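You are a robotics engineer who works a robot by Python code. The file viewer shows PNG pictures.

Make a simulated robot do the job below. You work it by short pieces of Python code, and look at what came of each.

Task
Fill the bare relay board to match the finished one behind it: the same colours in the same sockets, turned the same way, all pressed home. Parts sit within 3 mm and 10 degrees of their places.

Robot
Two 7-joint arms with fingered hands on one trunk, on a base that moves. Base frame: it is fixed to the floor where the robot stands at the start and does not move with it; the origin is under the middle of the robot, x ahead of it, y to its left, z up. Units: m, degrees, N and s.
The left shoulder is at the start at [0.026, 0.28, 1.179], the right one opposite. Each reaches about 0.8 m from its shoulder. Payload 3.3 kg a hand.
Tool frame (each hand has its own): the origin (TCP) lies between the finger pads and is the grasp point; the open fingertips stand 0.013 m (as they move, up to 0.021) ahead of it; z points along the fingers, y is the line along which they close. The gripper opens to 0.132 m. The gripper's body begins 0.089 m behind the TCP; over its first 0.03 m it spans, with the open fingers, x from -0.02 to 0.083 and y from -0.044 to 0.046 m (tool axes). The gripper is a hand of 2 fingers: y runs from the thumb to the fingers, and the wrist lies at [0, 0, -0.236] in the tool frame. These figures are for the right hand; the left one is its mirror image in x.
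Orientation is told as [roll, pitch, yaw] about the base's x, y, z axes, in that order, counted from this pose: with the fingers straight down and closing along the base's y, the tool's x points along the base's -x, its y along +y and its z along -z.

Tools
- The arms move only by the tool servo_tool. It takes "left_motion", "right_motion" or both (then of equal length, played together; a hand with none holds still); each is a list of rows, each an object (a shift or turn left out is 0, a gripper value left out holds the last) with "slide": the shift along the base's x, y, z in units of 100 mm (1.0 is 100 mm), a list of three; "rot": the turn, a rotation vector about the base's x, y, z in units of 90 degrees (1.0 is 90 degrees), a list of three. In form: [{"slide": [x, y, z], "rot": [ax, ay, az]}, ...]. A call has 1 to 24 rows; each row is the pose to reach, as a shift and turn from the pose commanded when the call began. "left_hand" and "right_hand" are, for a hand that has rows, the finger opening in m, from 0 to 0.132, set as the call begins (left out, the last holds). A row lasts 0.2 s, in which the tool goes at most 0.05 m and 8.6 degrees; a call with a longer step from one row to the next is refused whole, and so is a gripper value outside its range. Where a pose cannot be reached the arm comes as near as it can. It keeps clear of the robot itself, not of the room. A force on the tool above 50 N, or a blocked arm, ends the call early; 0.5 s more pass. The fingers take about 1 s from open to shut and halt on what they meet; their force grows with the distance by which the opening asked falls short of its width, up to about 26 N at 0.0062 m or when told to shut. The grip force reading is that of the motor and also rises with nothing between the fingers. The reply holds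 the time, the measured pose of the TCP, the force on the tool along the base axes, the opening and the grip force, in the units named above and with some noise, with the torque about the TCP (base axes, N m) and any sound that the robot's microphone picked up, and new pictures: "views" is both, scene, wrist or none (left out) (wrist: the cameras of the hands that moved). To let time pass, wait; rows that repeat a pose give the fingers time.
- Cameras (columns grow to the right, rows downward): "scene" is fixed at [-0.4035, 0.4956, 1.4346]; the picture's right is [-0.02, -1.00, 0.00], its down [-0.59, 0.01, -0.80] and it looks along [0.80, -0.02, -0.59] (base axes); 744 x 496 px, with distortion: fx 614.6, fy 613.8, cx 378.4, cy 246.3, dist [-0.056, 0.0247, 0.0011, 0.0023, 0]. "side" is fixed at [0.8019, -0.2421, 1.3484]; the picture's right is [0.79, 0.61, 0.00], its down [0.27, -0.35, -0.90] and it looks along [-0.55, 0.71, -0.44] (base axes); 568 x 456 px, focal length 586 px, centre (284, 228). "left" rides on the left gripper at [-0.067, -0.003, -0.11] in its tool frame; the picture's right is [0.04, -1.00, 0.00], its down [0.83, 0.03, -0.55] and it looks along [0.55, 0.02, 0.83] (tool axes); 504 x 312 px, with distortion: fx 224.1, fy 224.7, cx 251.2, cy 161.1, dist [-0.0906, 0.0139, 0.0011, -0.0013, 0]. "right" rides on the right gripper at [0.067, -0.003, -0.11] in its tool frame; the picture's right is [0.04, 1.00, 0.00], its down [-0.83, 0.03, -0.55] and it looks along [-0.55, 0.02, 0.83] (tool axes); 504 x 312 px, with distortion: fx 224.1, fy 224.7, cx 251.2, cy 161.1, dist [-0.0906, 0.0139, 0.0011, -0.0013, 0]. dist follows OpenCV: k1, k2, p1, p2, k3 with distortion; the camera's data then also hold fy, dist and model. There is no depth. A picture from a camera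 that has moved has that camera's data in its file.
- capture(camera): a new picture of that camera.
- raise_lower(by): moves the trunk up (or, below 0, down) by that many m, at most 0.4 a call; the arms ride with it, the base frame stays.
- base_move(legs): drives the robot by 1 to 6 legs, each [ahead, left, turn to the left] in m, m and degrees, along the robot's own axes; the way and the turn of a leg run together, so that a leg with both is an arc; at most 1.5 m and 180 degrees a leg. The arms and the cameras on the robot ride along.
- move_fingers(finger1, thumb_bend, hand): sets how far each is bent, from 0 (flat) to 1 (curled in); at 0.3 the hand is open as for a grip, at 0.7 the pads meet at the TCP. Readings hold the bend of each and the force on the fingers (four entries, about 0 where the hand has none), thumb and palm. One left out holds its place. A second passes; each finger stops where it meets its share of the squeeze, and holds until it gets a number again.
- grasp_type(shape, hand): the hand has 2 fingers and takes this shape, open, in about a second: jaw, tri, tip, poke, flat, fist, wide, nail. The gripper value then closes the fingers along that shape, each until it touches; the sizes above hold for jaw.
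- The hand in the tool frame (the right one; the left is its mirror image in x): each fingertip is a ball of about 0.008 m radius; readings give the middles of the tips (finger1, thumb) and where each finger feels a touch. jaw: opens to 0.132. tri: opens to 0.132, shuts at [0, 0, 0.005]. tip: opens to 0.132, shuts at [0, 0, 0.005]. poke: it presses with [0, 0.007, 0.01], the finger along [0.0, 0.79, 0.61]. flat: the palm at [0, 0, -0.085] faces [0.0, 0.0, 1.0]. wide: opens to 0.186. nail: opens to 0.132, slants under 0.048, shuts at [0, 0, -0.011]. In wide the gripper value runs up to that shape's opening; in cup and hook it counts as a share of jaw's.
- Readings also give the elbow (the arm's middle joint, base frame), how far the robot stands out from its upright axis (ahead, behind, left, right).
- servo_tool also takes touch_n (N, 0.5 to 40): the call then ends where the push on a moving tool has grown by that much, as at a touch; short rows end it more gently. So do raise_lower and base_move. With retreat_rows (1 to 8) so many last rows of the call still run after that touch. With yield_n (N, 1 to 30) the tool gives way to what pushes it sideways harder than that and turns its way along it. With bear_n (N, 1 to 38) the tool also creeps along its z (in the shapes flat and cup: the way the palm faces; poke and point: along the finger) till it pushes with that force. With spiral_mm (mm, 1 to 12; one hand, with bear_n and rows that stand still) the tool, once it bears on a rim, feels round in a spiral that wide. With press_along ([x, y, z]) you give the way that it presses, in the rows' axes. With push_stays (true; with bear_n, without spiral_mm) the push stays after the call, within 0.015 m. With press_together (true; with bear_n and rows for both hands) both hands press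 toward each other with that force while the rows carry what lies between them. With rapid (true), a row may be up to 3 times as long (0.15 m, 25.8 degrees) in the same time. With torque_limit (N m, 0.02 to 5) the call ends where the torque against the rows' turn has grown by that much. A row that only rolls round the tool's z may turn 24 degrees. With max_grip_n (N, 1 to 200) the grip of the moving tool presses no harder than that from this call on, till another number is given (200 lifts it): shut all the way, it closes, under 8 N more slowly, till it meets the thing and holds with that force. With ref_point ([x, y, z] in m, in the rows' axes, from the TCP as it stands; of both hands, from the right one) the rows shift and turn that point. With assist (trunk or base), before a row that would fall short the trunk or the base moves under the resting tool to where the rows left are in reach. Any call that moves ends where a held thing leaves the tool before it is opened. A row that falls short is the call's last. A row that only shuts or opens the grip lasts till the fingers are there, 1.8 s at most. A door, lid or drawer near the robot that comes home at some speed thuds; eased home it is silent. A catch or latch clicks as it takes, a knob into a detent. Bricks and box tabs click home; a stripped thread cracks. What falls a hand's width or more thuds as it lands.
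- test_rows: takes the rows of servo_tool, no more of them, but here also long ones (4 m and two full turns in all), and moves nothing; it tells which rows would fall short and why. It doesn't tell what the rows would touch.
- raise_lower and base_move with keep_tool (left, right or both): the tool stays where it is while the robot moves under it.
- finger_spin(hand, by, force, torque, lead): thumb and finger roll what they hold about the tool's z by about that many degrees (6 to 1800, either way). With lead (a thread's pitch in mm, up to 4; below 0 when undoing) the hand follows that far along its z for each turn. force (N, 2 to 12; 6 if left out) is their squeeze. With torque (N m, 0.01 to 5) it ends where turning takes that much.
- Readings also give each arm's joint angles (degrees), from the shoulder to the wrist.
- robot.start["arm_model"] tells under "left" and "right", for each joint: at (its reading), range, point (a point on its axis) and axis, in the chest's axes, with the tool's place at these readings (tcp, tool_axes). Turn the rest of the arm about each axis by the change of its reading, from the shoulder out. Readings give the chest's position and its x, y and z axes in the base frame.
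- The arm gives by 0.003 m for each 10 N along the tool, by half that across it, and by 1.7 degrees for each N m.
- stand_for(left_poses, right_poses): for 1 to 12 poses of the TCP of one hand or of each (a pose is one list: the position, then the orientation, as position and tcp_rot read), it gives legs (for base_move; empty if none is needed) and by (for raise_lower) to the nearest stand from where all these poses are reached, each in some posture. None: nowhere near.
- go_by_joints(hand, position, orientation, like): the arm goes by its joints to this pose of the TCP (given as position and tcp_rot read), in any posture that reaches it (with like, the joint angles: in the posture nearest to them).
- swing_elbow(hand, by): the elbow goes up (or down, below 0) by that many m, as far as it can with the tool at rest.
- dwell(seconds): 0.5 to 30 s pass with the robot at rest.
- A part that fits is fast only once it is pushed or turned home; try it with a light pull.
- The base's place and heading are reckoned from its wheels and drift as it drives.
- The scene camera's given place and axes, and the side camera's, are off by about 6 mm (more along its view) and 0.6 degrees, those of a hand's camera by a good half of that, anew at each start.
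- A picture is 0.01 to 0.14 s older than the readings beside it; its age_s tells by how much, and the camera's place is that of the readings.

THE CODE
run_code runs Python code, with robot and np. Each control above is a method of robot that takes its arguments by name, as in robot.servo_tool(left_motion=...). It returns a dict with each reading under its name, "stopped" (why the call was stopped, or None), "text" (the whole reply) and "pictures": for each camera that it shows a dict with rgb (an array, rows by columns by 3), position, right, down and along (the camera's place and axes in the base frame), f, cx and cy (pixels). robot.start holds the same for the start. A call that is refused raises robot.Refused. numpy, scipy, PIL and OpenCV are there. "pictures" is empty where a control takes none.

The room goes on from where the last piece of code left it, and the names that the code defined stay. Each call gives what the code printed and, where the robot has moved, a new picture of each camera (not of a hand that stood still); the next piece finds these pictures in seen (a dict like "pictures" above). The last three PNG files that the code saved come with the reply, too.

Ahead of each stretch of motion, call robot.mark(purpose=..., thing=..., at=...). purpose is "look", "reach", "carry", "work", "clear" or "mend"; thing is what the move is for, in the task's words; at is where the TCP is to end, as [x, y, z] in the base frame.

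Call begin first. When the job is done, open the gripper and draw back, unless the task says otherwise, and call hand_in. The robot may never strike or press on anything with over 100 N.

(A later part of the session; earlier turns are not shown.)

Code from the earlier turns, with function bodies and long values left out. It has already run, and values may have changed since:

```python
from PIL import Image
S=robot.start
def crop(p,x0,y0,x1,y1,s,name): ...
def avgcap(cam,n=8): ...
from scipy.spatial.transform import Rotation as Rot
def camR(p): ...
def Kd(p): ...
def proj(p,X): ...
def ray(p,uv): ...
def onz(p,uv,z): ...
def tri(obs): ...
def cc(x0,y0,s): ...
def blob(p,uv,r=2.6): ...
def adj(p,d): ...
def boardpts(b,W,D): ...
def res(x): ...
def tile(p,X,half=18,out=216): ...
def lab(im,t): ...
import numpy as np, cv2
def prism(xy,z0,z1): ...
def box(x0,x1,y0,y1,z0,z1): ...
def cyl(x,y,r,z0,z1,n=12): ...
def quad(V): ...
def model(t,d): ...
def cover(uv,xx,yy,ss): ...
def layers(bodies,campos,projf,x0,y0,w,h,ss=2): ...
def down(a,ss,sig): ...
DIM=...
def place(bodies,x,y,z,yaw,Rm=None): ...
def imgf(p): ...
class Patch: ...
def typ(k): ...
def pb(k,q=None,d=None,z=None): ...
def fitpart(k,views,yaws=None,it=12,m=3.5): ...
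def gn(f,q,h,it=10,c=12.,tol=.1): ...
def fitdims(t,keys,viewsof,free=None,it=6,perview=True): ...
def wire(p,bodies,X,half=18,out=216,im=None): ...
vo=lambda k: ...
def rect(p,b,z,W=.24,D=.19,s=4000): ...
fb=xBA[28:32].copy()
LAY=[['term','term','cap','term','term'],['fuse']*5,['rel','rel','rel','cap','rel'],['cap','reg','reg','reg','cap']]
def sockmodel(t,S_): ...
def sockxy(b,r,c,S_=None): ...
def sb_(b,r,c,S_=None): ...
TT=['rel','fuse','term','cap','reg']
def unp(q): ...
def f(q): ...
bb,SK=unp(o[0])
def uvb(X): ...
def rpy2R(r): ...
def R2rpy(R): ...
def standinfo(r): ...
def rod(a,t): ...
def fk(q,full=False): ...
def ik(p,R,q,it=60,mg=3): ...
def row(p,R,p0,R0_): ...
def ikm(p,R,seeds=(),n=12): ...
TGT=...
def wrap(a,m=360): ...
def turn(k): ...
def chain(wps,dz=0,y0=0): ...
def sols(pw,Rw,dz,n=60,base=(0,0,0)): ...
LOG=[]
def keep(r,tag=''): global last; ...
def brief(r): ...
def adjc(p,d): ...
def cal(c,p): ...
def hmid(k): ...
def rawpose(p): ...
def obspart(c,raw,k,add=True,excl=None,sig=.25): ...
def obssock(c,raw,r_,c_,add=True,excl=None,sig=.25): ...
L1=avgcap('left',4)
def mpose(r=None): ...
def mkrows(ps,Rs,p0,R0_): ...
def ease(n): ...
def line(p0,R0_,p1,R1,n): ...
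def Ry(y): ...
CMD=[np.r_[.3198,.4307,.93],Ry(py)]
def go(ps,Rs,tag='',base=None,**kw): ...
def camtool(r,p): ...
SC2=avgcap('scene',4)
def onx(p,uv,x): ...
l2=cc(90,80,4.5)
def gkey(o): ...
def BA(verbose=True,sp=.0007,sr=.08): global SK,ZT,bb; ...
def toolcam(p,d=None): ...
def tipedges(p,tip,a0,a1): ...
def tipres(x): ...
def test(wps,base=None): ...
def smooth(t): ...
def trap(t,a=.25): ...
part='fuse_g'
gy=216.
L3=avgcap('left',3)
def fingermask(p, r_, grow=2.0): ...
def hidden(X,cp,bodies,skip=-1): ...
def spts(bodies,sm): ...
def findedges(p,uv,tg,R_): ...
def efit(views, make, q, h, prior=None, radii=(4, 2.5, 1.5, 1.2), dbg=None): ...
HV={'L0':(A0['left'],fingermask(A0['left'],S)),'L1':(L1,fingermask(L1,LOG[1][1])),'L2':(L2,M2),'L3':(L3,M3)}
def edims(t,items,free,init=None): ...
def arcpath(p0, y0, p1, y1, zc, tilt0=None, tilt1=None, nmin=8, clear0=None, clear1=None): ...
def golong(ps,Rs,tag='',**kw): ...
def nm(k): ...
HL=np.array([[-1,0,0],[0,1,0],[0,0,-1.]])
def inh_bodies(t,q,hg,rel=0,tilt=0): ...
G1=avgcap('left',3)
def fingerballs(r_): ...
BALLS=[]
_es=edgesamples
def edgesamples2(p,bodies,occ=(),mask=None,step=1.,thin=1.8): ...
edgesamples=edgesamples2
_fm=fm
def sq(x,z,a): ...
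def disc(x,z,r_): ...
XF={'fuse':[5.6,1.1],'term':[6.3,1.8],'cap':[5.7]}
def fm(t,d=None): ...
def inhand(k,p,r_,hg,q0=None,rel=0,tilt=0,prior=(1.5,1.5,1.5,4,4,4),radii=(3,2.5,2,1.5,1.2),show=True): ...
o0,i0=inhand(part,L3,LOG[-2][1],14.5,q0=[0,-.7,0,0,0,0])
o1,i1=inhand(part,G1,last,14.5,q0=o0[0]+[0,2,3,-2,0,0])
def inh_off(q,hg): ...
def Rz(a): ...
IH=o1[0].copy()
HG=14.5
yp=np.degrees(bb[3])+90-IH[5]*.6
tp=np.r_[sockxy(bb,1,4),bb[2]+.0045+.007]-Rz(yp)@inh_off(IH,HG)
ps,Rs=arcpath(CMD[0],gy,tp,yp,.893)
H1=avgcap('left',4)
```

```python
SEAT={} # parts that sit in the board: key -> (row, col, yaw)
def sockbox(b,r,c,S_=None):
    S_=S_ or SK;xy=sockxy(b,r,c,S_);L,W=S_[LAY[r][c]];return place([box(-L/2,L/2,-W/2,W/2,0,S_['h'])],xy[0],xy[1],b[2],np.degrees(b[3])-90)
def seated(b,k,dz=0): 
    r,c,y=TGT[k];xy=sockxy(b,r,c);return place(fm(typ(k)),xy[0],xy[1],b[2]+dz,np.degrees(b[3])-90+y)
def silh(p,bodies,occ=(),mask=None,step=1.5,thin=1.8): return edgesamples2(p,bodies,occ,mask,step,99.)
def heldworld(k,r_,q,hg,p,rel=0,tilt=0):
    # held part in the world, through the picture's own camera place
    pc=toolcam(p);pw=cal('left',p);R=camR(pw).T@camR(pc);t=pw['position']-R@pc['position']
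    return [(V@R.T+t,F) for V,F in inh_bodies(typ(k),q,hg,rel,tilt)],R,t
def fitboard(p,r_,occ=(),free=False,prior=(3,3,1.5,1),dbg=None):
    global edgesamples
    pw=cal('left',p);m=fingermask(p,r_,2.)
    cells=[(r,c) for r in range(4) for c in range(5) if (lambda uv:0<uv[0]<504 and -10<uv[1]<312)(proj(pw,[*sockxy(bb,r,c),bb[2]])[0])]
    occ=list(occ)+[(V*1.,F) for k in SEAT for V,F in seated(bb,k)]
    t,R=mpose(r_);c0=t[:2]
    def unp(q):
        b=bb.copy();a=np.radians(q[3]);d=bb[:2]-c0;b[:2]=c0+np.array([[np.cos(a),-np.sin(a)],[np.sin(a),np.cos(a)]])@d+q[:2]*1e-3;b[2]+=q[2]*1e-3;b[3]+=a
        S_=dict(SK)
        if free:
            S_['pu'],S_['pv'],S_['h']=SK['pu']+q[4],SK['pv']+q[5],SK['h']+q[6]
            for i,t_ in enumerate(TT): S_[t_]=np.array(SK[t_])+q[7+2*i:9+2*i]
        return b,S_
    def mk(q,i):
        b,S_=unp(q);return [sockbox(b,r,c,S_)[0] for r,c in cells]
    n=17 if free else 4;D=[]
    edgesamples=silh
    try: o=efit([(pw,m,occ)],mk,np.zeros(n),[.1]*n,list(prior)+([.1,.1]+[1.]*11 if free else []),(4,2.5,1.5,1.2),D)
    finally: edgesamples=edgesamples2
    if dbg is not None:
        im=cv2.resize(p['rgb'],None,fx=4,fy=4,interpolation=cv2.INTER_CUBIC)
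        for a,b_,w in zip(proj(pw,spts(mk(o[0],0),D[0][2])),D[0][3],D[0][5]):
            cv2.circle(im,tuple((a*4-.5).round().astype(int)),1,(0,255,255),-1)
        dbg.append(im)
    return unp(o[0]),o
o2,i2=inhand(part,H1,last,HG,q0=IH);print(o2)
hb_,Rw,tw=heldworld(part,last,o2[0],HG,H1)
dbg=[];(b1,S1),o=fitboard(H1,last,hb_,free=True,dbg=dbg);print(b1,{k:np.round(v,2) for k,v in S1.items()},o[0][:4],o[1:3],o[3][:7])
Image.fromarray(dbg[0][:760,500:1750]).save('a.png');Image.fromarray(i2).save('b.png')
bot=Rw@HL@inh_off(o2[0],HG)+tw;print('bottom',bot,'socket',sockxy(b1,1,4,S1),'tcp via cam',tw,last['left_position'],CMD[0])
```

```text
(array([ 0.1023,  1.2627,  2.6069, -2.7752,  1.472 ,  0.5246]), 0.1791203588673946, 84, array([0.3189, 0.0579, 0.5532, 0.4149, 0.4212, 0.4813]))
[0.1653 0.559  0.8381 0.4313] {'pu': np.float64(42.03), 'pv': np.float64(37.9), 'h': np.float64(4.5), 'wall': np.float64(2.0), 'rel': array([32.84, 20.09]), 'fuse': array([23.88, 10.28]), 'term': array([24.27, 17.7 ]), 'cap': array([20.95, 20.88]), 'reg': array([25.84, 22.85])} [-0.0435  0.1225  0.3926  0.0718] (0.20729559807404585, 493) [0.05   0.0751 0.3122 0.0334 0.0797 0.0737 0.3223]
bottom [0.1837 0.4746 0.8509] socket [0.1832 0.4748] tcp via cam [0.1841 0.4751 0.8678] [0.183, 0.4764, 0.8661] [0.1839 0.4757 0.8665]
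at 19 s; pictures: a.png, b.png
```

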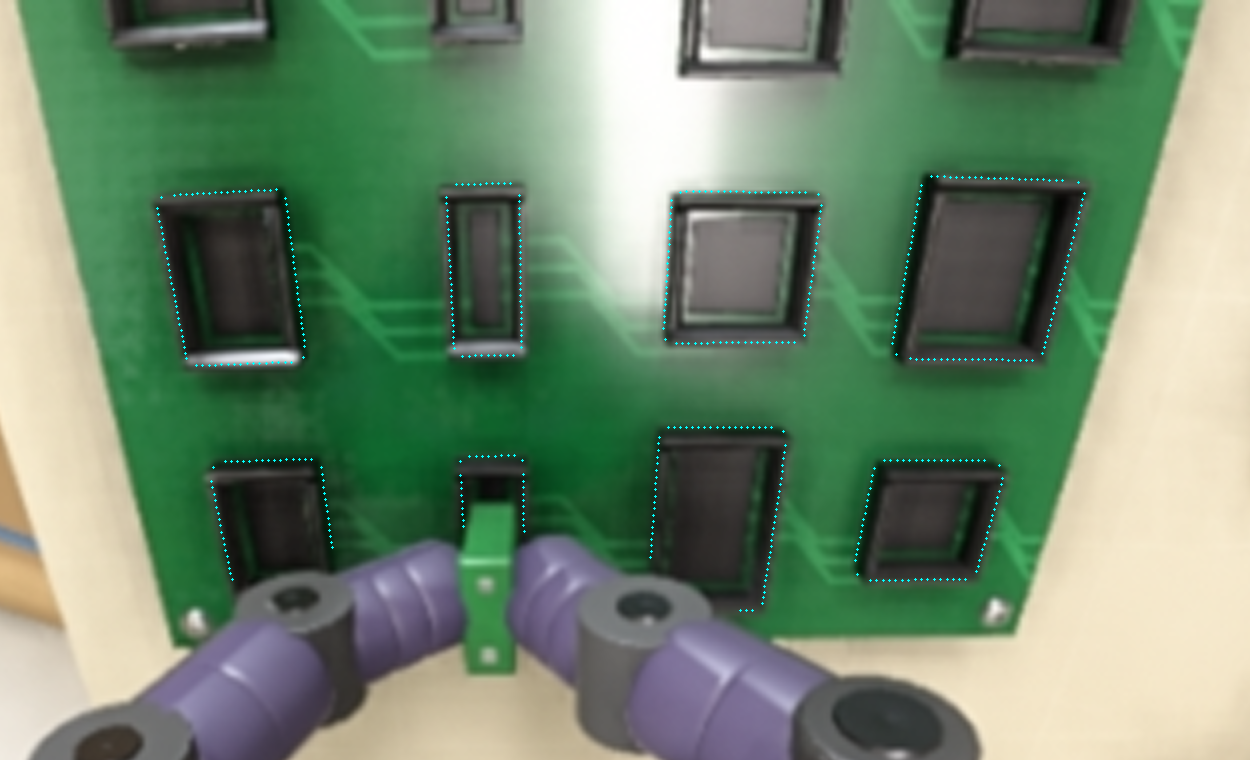

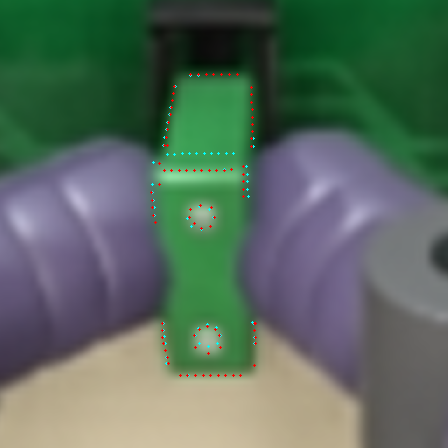

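```python
for t_ in TT: SK[t_]=S1[t_]
SK['h']=S1['h']
d=np.r_[sockxy(b1,1,4,S1)-bot[:2],0]
robot.mark(purpose='work',thing='green fuse',at=list(CMD[0]+d-[0,0,.0125]))
p0=CMD[0].copy();ps=[p0+d-[0,0,z] for z in(.004,.007,.009,.011,.013,.015)]
r=go(ps,[CMD[1]]*len(ps),'touch',touch_n=3,views='wrist');print(r['text'][:600])
def state(k,r_,q0,hg,rel=0,tilt=0,p=None):
    p=p or r_['pictures']['left'];o2,i2=inhand(k,p,r_,hg,q0=q0,rel=rel,tilt=tilt);hb_,Rw,tw=heldworld(k,r_,o2[0],hg,p,rel,tilt)
    (b1,S1),o=fitboard(p,r_,hb_);bot=Rw@HL@Rot.from_euler('y',-tilt,degrees=True).as_matrix()@inh_off(o2[0],hg)+tw
    rr,cc_,ty=TGT[k];err=bot-np.r_[sockxy(b1,rr,cc_),b1[2]]
    Rp=Rw@HL@Rot.from_euler('y',-tilt,degrees=True).as_matrix()@Rot.from_euler('xyz',o2[0][3:6],degrees=True).as_matrix()@Rz(rel)
    ye=wrap(np.degrees(np.arctan2(Rp[1,0],Rp[0,0]))-(np.degrees(b1[3])-90+ty),180 if typ(k)=='fuse' else 360)
    th=b1[3];u=np.array([np.sin(th),-np.cos(th),0]);v=np.array([np.cos(th),np.sin(th),0])
    print('in hand',o2[0].round(1),round(o2[1],2),o2[2],'| board',o[0].round(2),round(o[1],2),o[2],'| err u,v,z mm',(np.array([err@u,err@v,err[2]])*1e3).round(2),'yaw',round(ye,1),'lean u,v',np.degrees([Rp[:,2]@u,Rp[:,2]@v]).round(1))
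    return dict(q=o2[0],err=err,yaw=ye,up=Rp[:,2],im=i2,b=b1,bot=bot,tw=tw,Rw=Rw)
st=state(part,r,o2[0],HG);Image.fromarray(st['im']).save('a.png')
```

```text
t 20.6 stop stopped in row 6 (left hand): the force on the tool changed by as much as was asked; the commanded pose now lies on the row's line, as far along as the tool got p [0.1835 0.477  0.8547] rot [0.2, -0.1, 114.9] F [-0.4, 1.2, -0.9] T [-0.01, 0.05, -0.02] open 0.0059 grip 20.1 q [  67   80 -122  109  -38  -19  -44]
    left_touch [[-0.0001, 0.0052, 0.004], [0.0004, -0.0033, 0.0029]]
    left joints allow a turn about the tool's z of [130.0, -210.0]
    heard snap
    stopped in row 6 (left hand) the force on the tool changed by as much as was asked; the commanded pose now lies on the row's line, as far along as the tool got
time: 20.6
left_position: [0.1835, 0.477, 0.8547]
left_tcp_rot: [0.2, -0.1, 114.9]
left_ft_force: [-0.4, 1.2, -0.9]
left_wrist_torque: [-0.01, 0.05, -0.02]
left_opening: 0.0059
left_finger_force: 20.1
left_shape: jaw
left_bend: [0.7, 0.69]
left_finger forces: [18.7, 0.0, 0.1, 0.0, 19.0, 0.0]
left_fingertips: [[-0.0003, 0.0086, 0.0044], [0.0001, -0.0079, 0.0037]]
left_touch: [[-0.0001, 0.0052, 0.004], [0.0004, -0.0033, 0.0029]]
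left_joint angles: [67.3, 79.9, -121.5, 109.3, -38.5, -19.4, -43.8]
left_elbow: [0.0849, 0.5634, 1.316]
right_position: [0.2819, 0.0283, 1.166]
right_tcp_rot: [-0.1, 0.1
in hand [ 0.2  1.   4.3 -0.4  5.8  0.7] 0.26 93 | board [-0.34  0.44 -0.04 -0.02] 0.23 491 | err u,v,z mm [ 0.8  -0.    2.61] yaw 1.0 lean u,v [-5.8 -0.3]
at 21 s; pictures: scene, left, side, a.png
```

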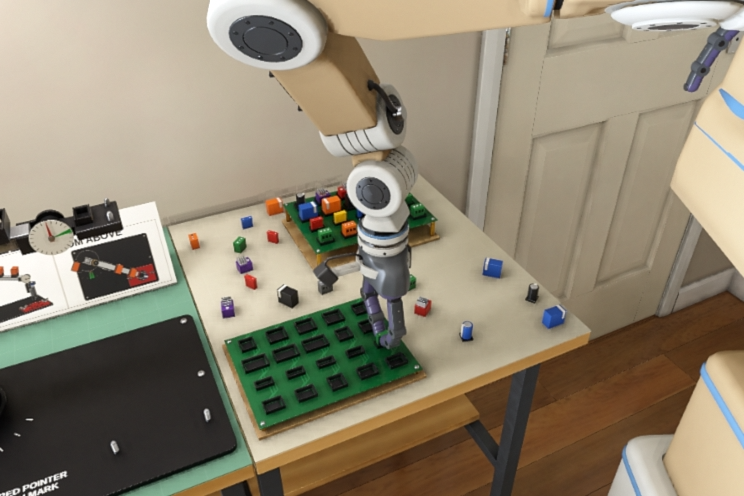

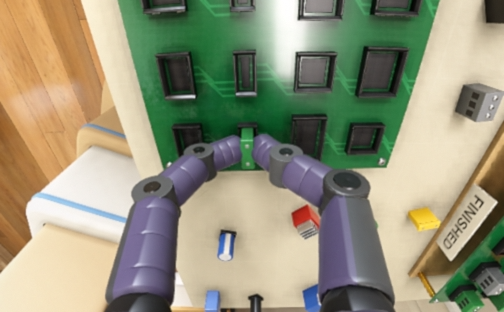

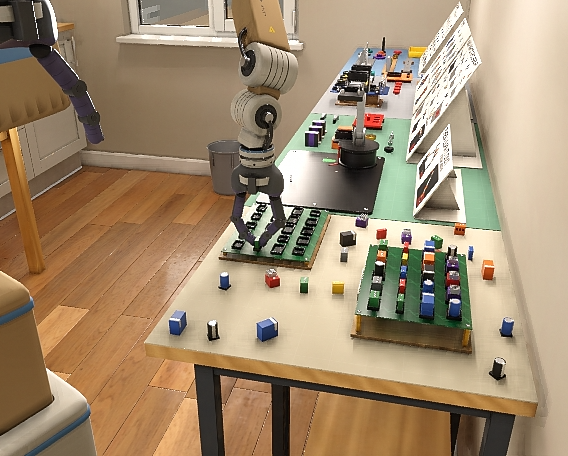

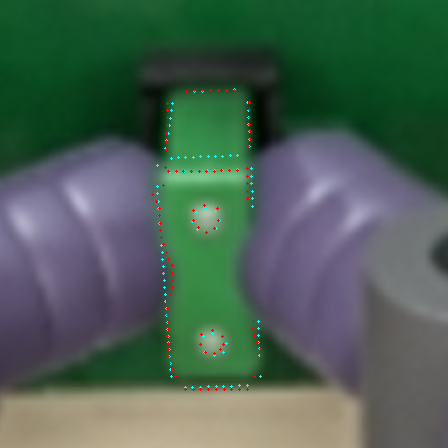

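```python
CMD[0]=np.r_[CMD[0][:2],.8547]
r=go([CMD[0]]*3,[CMD[1]]*3,'press',bear_n=8,views='wrist')
p_=r['pictures']['left'];print(p_['position'],LOG[-2][1]['left_position'])
crop(p_,190,100,310,190,8,'a.png')
(b1,S1),o=fitboard(p_,r,heldworld(part,r,IH,HG,p_)[0]);print(o)
```

```text
t 21.4 stop None p [0.1836 0.4762 0.8545] rot [0.2, -0.1, 115.0] F [0.1, 1.0, 7.9] T [-0.04, 0.05, 0.0] open 0.0064 grip 20.0 q [  67   80 -122  109  -38  -19  -44]
    left_mean force [-0.94, 0.44, 5.34]
    left_touch [[0.0005, 0.005, 0.0048], [0.0004, -0.0033, 0.003]]
    right_mean force [0.67, -0.37, -0.18]
    left joints allow a turn about the tool's z of [130.0, -210.0]
[0.159  0.5375 0.9649] [0.1835, 0.477, 0.8547]
(array([ 0.4222,  0.0131,  0.0992, -0.1221]), 0.2447215659750095, 512, array([0.0331, 0.0269, 0.0548, 0.0291]))
at 21 s; pictures: scene, side, a.png
```

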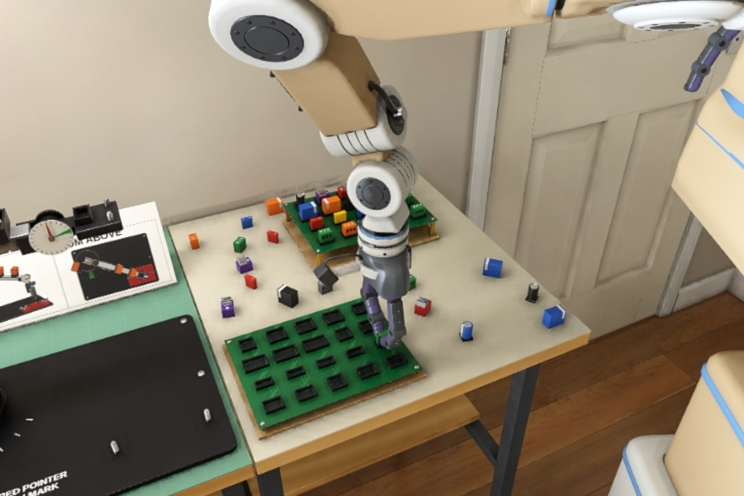

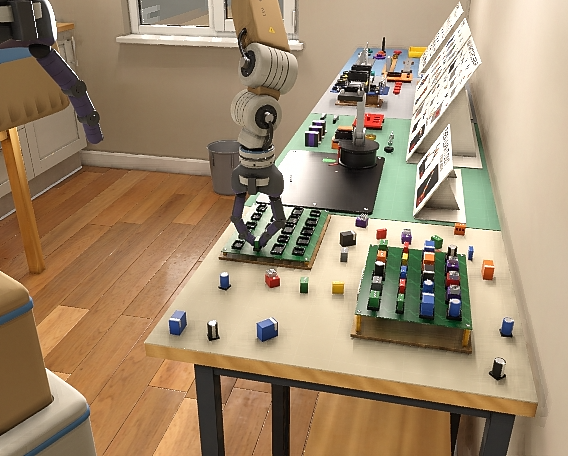

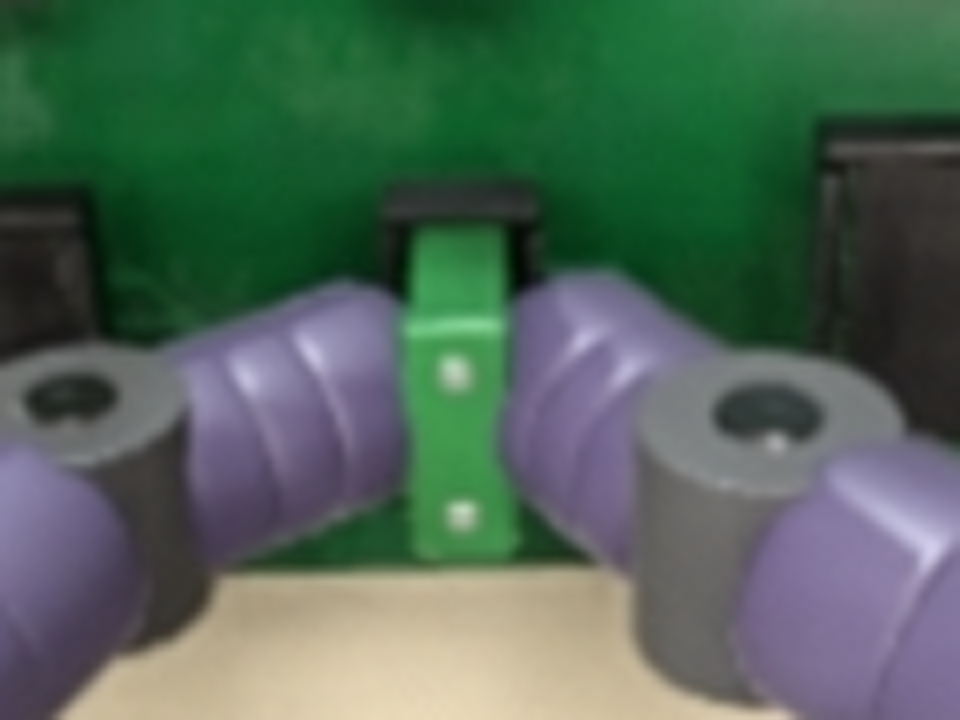

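```python
r=go([CMD[0]+[0,0,.0015]]*3,[CMD[1]]*3,'pull',views='wrist');print(r['pictures']['left']['position'])
```

```text
t 22.1 stop None p [0.1836 0.4762 0.8546] rot [0.2, -0.1, 114.9] F [-1.8, 0.4, 4.9] T [-0.03, 0.03, 0.01] open 0.006 grip 19.9 q [  67   80 -121  109  -38  -19  -44]
    left_mean force [-0.7, -0.17, 5.63]
    left_touch [[0.0005, 0.0052, 0.0042], [-0.0001, -0.0024, 0.003]]
    right_mean force [0.51, -0.05, 0.15]
    left joints allow a turn about the tool's z of [130.0, -210.0]
[0.159  0.5376 0.965 ]
at 22 s; pictures: scene, side
```

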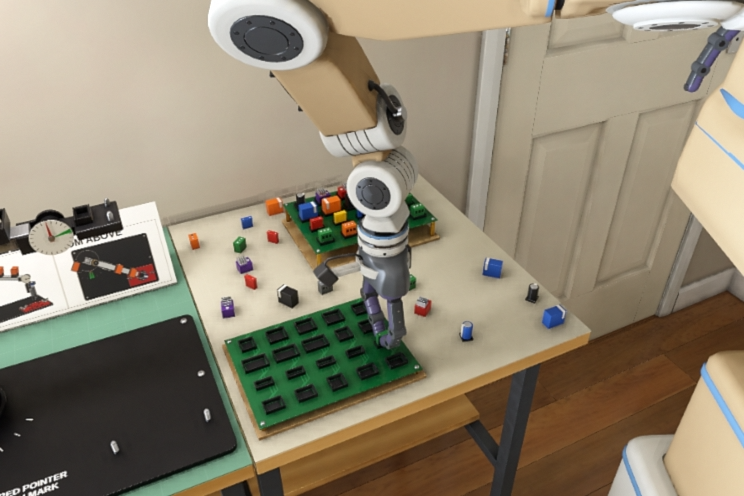

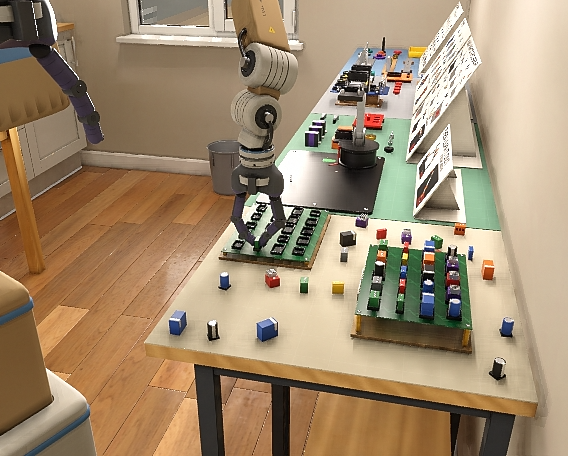

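```python
r=go([CMD[0]+[0,0,.0027]]*3,[CMD[1]]*3,'pull',views='wrist');print(r['pictures']['left']['position'])
```

```text
t 22.8 stop None p [0.1837 0.4763 0.855 ] rot [0.2, -0.1, 114.9] F [-2.5, 0.2, 0.7] T [-0.02, 0.05, 0.03] open 0.006 grip 20.2 q [  67   80 -121  109  -39  -19  -44]
    left_mean force [-1.68, -0.25, 0.12]
    left_touch [[-0.0003, 0.0055, 0.0038], [0.0002, -0.0011, 0.0027]]
    right_mean force [0.5, 0.12, -0.46]
    left joints allow a turn about the tool's z of [130.0, -210.0]
[0.1593 0.5376 0.9654]
at 23 s; pictures: scene, side
```

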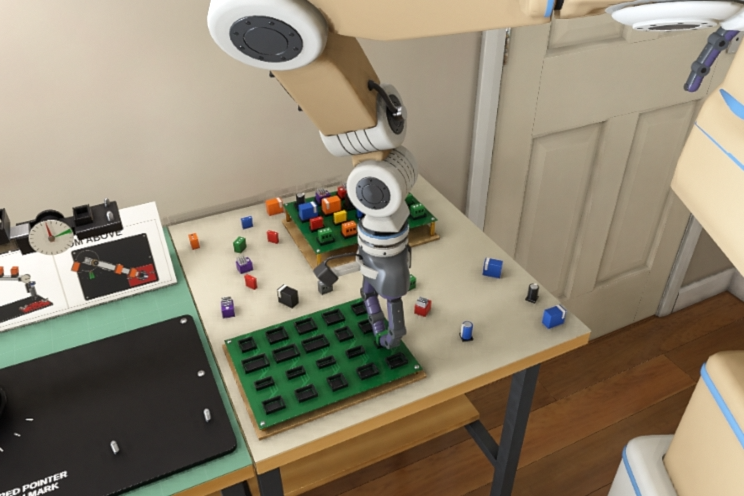

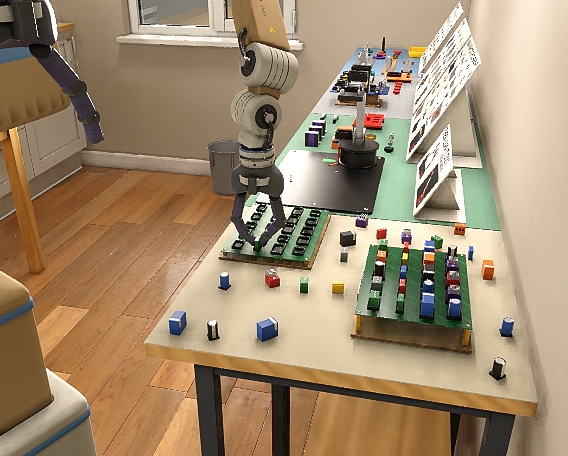

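```python
r=go([CMD[0]+[0,0,.0014]]*3,[CMD[1]]*3,'pull',views='wrist');print(r['pictures']['left']['position'])
```

```text
t 23.5 stop None p [0.1844 0.476  0.8576] rot [0.1, -0.1, 114.9] F [-1.0, 0.6, 0.4] T [0.02, 0.01, 0.01] open 0.0058 grip 20.0 q [  68   80 -121  110  -39  -20  -44]
    left_mean force [-1.13, -0.04, -0.86]
    left_touch [[0.0, 0.0063, 0.0033], [0.0003, -0.0034, 0.0028]]
    right_mean force [-0.24, -0.22, 0.07]
    left joints allow a turn about the tool's z of [130.0, -210.0]
    heard pop
[0.1588 0.5377 0.9681]
at 24 s; pictures: scene, side
```

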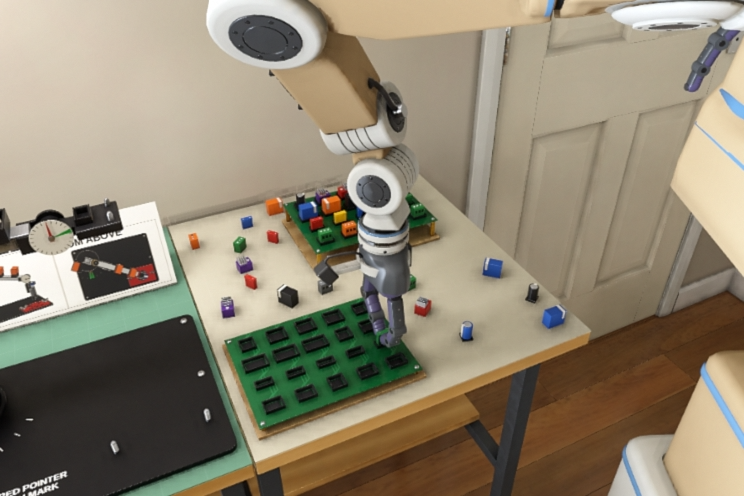

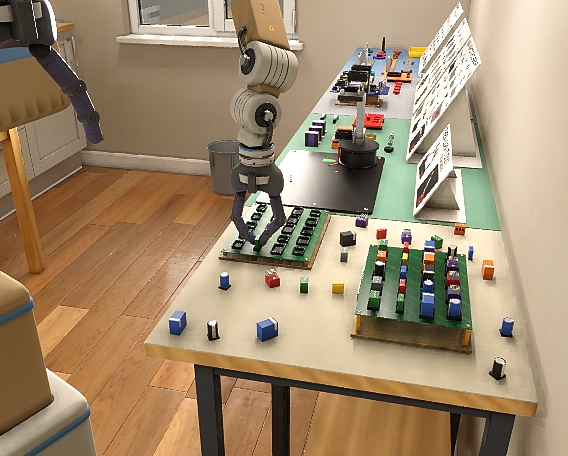

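```python
CMD[0]=np.r_[CMD[0][:2],.8576]
robot.mark(purpose='mend',thing='green fuse',at=list(CMD[0]-[0,0,.003]))
r=go([CMD[0]+[0,0,.003],CMD[0]+[0,0,.005]],[CMD[1]]*2,'lift',views='wrist');print(r['pictures']['left']['position'])
st=state(part,r,IH,HG,p=avgcap('left',3));Image.fromarray(st['im']).save('a.png')
```

```text
t 24.9 stop None p [0.1835 0.4758 0.8613] rot [0.1, -0.1, 114.9] F [0.7, 0.5, 0.4] T [0.01, -0.01, 0.0] open 0.0058 grip 19.9 q [  68   81 -121  111  -40  -20  -43]
    left_touch [[-0.0005, 0.0056, 0.0035], [0.0, -0.0029, 0.0024]]
    left joints allow a turn about the tool's z of [130.0, -210.0]
[0.1582 0.5366 0.9714]
in hand [-0.1  1.2  2.4 -2.1  1.5  0.6] 0.19 82 | board [-0.36  0.11 -1.08 -0.03] 0.22 504 | err u,v,z mm [ 1.   -0.22  7.67] yaw 0.9 lean u,v [-1.4 -2. ]
at 25 s; pictures: scene, left, side, a.png
```

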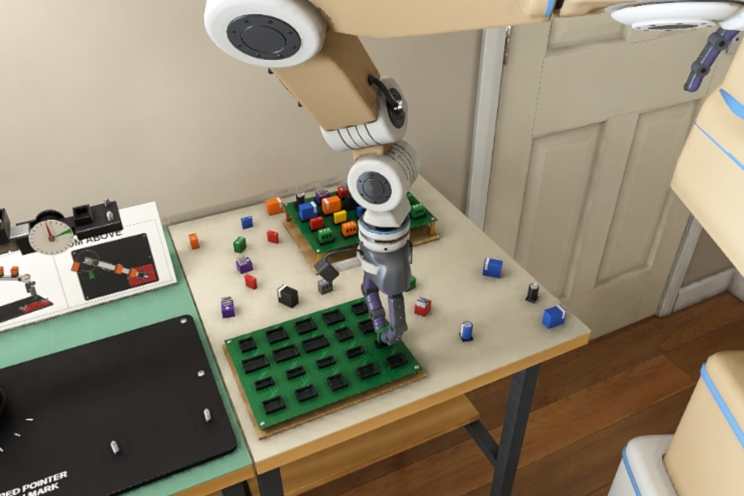

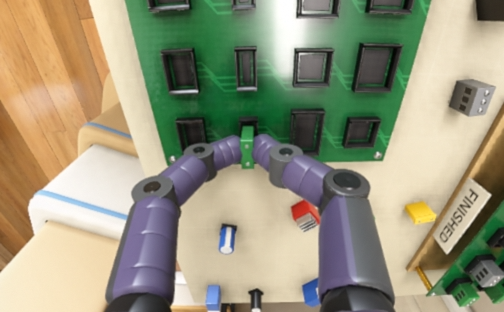

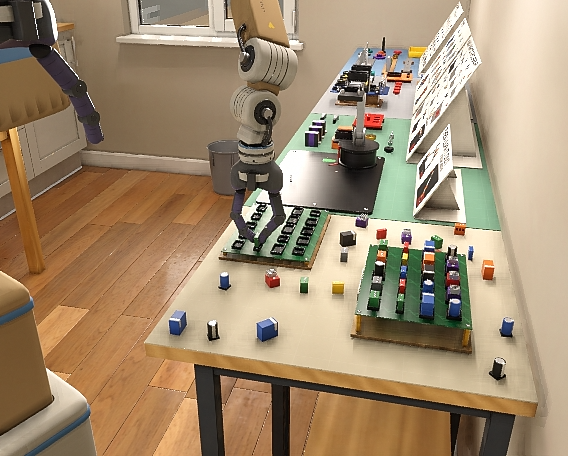

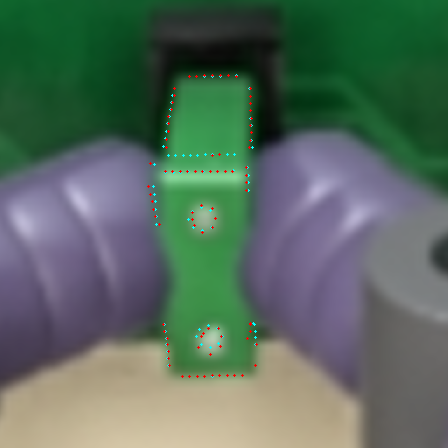

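```python
def insert(k,st,force=12,gain=1.,dyaw=0.,**kw):
    e=st['err'];p0=CMD[0].copy();d=np.r_[-e[:2]*gain,0];h=e[2]
    R1=Rz(-dyaw)@CMD[1];zs=[]
    if h>.009: zs+=[(h-.007)*.6,h-.006]
    else: zs+=[max(h-.0065,0)]
    zs+=[h-.003,h-.0005,h+.002,h+.0045,h+.007,h+.009]
    r=go([p0+d-[0,0,z] for z in zs],[R1]*len(zs),'insert',touch_n=force,views='wrist',**kw)
    if r['stopped']: CMD[0]=np.r_[CMD[0][:2],r['left_position'][2]]
    print('sank',round((p0[2]-r['left_position'][2])*1e3,1),'of',round(h*1e3,1))
    return r
def brief(r):
    print('t',r['time'],'stop',(r['stopped'] or '')[:60],'p',np.array(r['left_position']),'rot',r['left_tcp_rot'],'F',r['left_ft_force'],'Fm',r.get('left_mean force'),'open',r['left_opening'],'grip',r['left_finger_force'],'q',np.round(r['left_joint angles']).astype(int),'HEARD',r.get('heard'))
    for k in r:
        if k not in S and k not in('left_mean force','right_mean force','left_touch','heard') and not k.startswith('left joints allow') and not k.startswith('stopped in'): print('   ',k,r[k])
r=insert(part,st,gain=.7)
```

```text
t 26.7 stop stopped in row 6 (left hand): the force on the tool changed  p [0.1829 0.476  0.8546] rot [0.1, -0.1, 115.0] F [-0.6, 1.5, 3.2] Fm None open 0.0069 grip 19.8 q [  67   80 -121  109  -38  -20  -44] HEARD snap
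sank 8.0 of 7.7
at 27 s; pictures: scene, left, side
```

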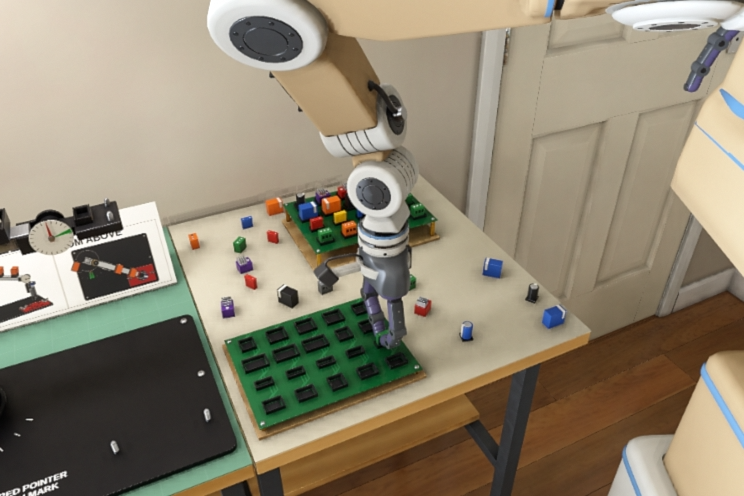

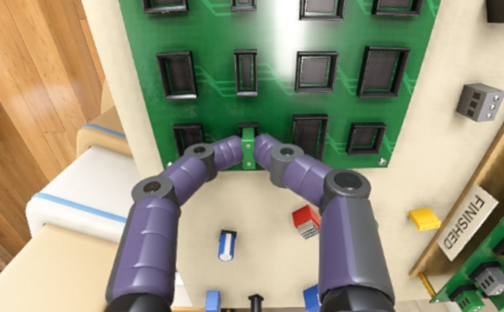

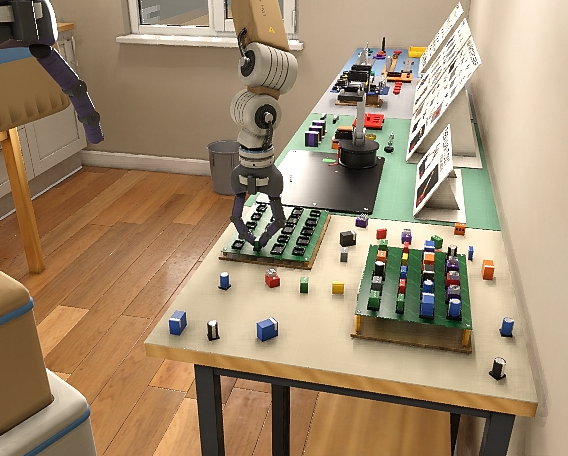

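```python
robot.mark(purpose='work',thing='green fuse',at=list(CMD[0]))
p0=CMD[0].copy();r=go([p0+[0,0,z] for z in(.001,.0017,.002,.002,.002,.002)],[CMD[1]]*6,'pull',views='none')
```

```text
t 28.0 stop  p [0.1833 0.4763 0.8561] rot [0.1, -0.1, 114.9] F [-0.2, 1.4, 0.2] Fm [-0.07, -0.11, 0.25] open 0.0064 grip 19.9 q [  67   80 -121  110  -39  -20  -44] HEARD pop
at 28 s; pictures: scene, side
```

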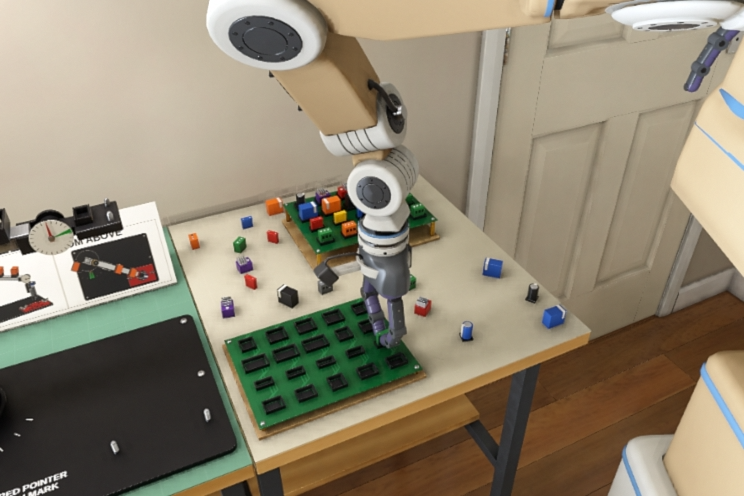

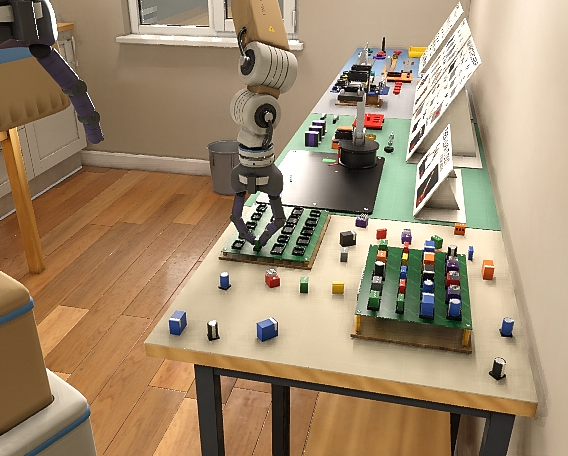

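```python
CMD[0]=np.r_[CMD[0][:2],.8561]
robot.mark(purpose='mend',thing='green fuse',at=list(CMD[0]-[0,0,.002]))
r=go([CMD[0]+[0,0,.004],CMD[0]+[0,0,.007]],[CMD[1]]*2,'lift',views='wrist');print(r['pictures']['left']['position'])
pp=avgcap('left',2);print(pp['position'])
st=state(part,r,IH,HG,p=pp)
p0=CMD[0].copy();d=np.r_[-st['err'][:2]*.7,0];h=st['err'][2]
zs=[max(h-.0065,0),h-.003,h,h+.003,h+.006,h+.009,h+.012,h+.015]
r=go([p0+d-[0,0,z] for z in zs],[CMD[1]]*len(zs),'insert',touch_n=20,views='wrist')
CMD[0]=np.r_[CMD[0][:2],r['left_position'][2]]
pp=avgcap('left',2);(b1,S1),o=fitboard(pp,r,heldworld(part,r,IH,HG,pp)[0]);print(pp['position'],o[0])
crop(pp,190,100,310,190,8,'a.png')
r=keep(robot.dwell(seconds=.6));brief(r)
```

```text
t 28.7 stop  p [0.1822 0.4771 0.8622] rot [0.1, -0.1, 115.0] F [0.2, -0.2, 0.8] Fm None open 0.0064 grip 20.2 q [  68   81 -120  111  -40  -20  -44] HEARD None
[0.1557 0.5392 0.9732]
[0.1557 0.5392 0.9732]
in hand [ 0.2  0.7  3.1 -1.   1.8  0.7] 0.18 75 | board [-1.61  0.49 -0.44  0.01] 0.25 562 | err u,v,z mm [-1.64 -0.11  9.6 ] yaw 1.0 lean u,v [-1.8 -0.9]
t 30.6 stop stopped in row 7 (left hand): the force on the tool changed  p [0.1843 0.4757 0.8535] rot [0.2, 0.0, 115.0] F [0.0, 0.4, 2.4] Fm None open 0.0071 grip 20.3 q [  66   80 -120  109  -38  -19  -44] HEARD snap
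[0.1576 0.5373 0.9636] [-0.6166 -0.2754 -0.4422 -0.1245]
t 31.2 stop  p [0.1843 0.4757 0.8535] rot [0.1, 0.0, 115.0] F [-0.5, -0.3, 3.6] Fm [-0.58, 0.35, 3.76] open 0.0071 grip 20.3 q [  66   80 -120  109  -38  -19  -44] HEARD None
at 31 s; pictures: scene, side, a.png
```

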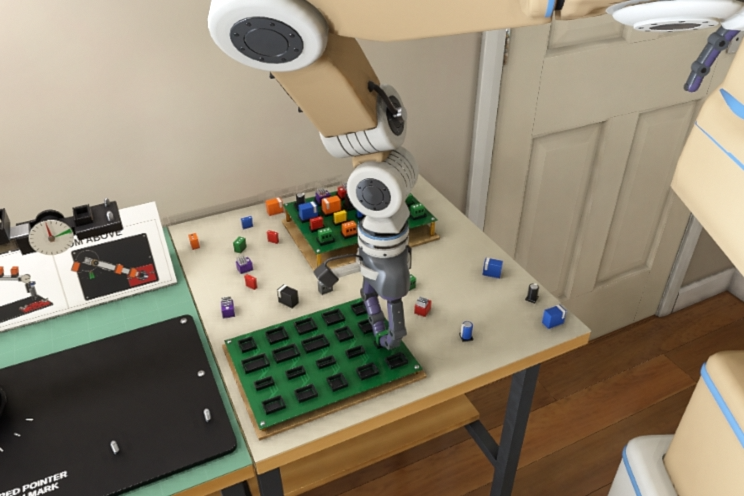

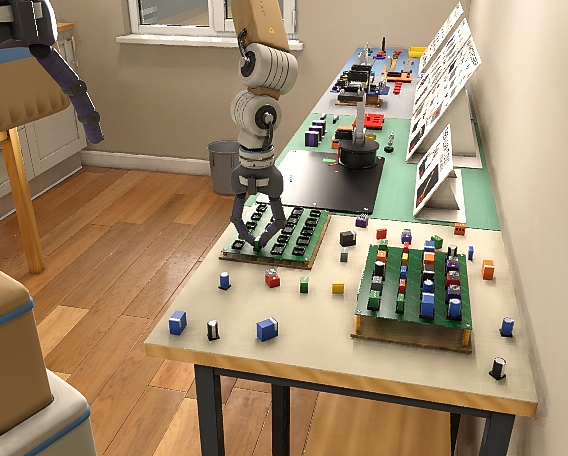

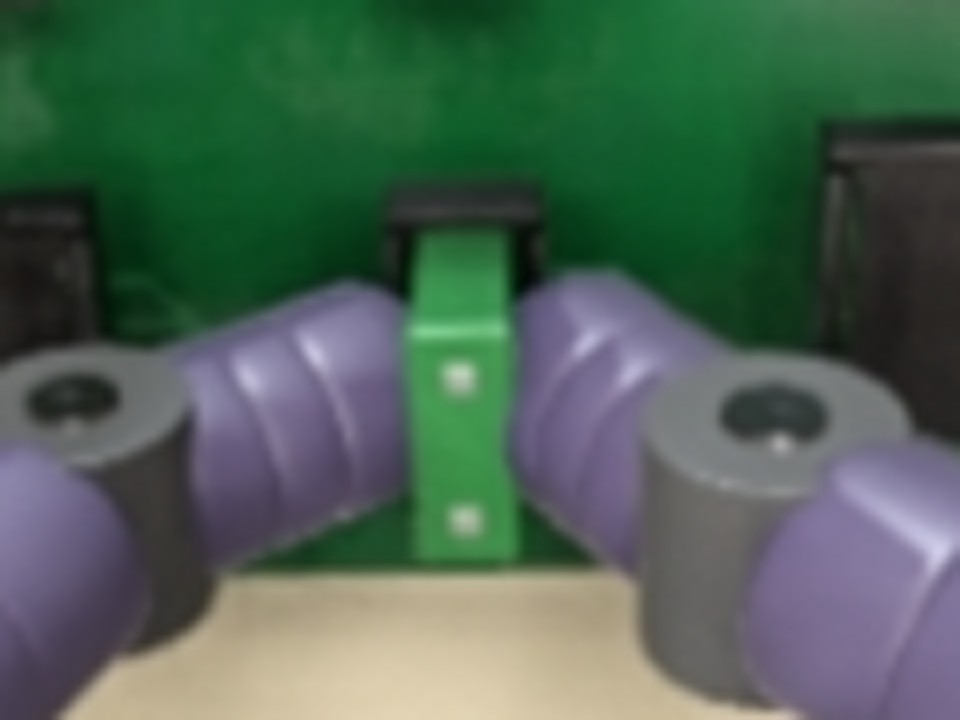

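```python
robot.mark(purpose='work',thing='green fuse',at=list(CMD[0]))
F=3.76
for i in range(5):
    stp=min(.001,max(.0003,(F+.9)/4500))
    r=go([CMD[0]+[0,0,stp]]*4,[CMD[1]]*4,'pull',views='none');F=r['left_mean force'][2];print(stp)
    if r.get('heard') or F<-.8: break
```

```text
t 32.1 stop  p [0.1842 0.4757 0.8538] rot [0.1, -0.1, 114.9] F [0.2, 0.8, -0.2] Fm [0.02, 0.41, 0.3] open 0.007 grip 19.6 q [  66   80 -120  109  -38  -20  -44] HEARD None
0.001
t 33.0 stop  p [0.1842 0.4757 0.8538] rot [0.1, -0.1, 114.9] F [1.1, 1.1, 0.0] Fm [-0.03, 0.59, -0.14] open 0.007 grip 19.9 q [  66   80 -120  109  -38  -20  -44] HEARD None
0.0003
t 33.9 stop  p [0.1842 0.4757 0.8538] rot [0.1, -0.1, 114.9] F [-0.6, 0.0, -0.1] Fm [0.05, -0.17, 0.17] open 0.007 grip 20.2 q [  66   80 -120  109  -38  -20  -44] HEARD None
0.0003
t 34.8 stop  p [0.1842 0.4757 0.8538] rot [0.1, -0.1, 114.9] F [0.0, -0.2, -0.2] Fm [0.3, -0.03, -0.13] open 0.007 grip 20.2 q [  66   80 -120  109  -38  -20  -44] HEARD None
0.0003
t 35.7 stop  p [0.1842 0.4757 0.8539] rot [0.1, -0.1, 114.9] F [0.0, 0.5, -0.9] Fm [0.35, -0.19, -0.79] open 0.007 grip 19.7 q [  66   80 -120  109  -38  -20  -44] HEARD None
0.0003
at 36 s; pictures: scene, side
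```

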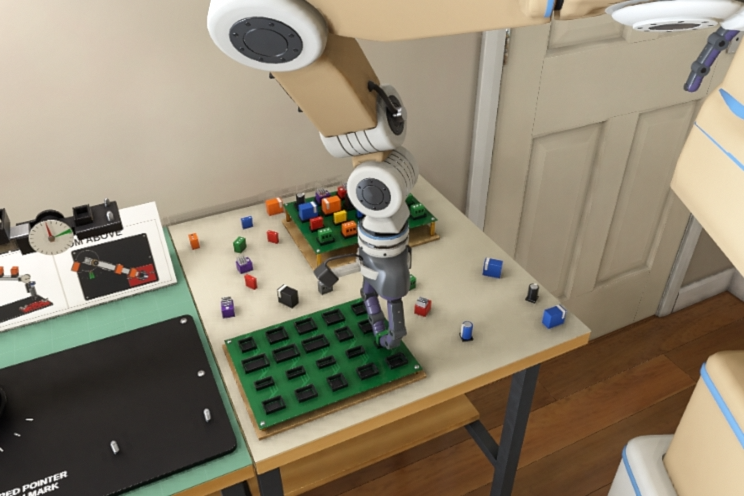

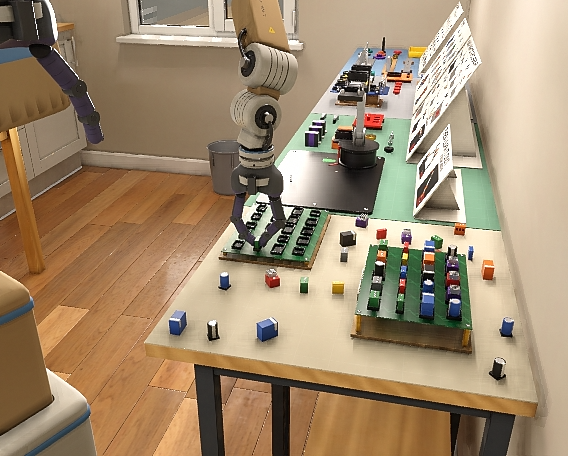

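```python
pc=toolcam(G1);g8=cc(190,100,8);h5=cc(100,20,5);g6=cc(150,90,6)
print('closed dip',(onx(pc,[g8(70,403),g8(768,408)],-.0095)*1e3).round(1),'pip',(onx(pc,[h5(262,835),h5(1237,800)],-.011)*1e3).round(1))
print('20mm dip',(onx(pc,[g6(213,367),g6(922,365)],-.0095)*1e3).round(1))
print('31mm dip',(onx(pc,[l2(405,322),l2(1012,322)],-.0095)*1e3).round(1),'pip',(onx(pc,[l2(198,498),l2(1280,472)],-.011)*1e3).round(1))
# finished board: where do its parts sit in height?
pw=cal('left',L1);fb2=fb.copy()
cells=['term_g1','term_or','cap_k1','fuse_r1','fuse_y','fuse_bl','rel_k','cap_b1']
def mk(q,i):
    b=fb+np.r_[q[:3]*1e-3,np.radians(q[3])]
    B=[]
    for k_ in cells: B+=sockbox(b,*TGT[k_][:2])
    for k_ in cells: B+=seated(b,k_,q[4]*1e-3)
    return B
o=efit([(pw,HV['L1'][1],()),(cal('scene',SC2),None,())],mk,[-1,1,0,0,0],[.1]*5,[3,3,3,1,3],(5,4,3,2,1.5));print(o)
fb=fb+np.r_[o[0][:3]*1e-3,np.radians(o[0][3])];print(fb,uvb(fb[:2]))
Image.fromarray(wire(pw,mk(np.r_[0,0,0,0,o[0][4]],0),[*sockxy(fb,1,1),.87],half=80,out=800)).save('a.png')
```

```text
closed dip [[ -9.5  26.1 -12.2]
 [ -9.5 -19.  -15.4]] pip [[-11.   39.1 -43.1]
 [-11.  -40.8 -41.9]]
20mm dip [[ -9.5  33.1 -12.6]
 [ -9.5 -28.  -15.7]]
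31mm dip [[ -9.5  35.9 -12.8]
 [ -9.5 -33.5 -16.7]] pip [[-11.   46.1 -45.3]
 [-11.  -50.7 -45.5]]
(array([-0.1636,  1.5226, -0.4759, -0.0246,  0.5208]), 0.3802251553464652, 1189, array([0.0948, 0.0411, 0.1156, 0.0354, 0.0643]))
[0.4779 0.5091 0.8613 0.4302] [[0.175  0.2636]]
at 36 s; pictures: a.png
```

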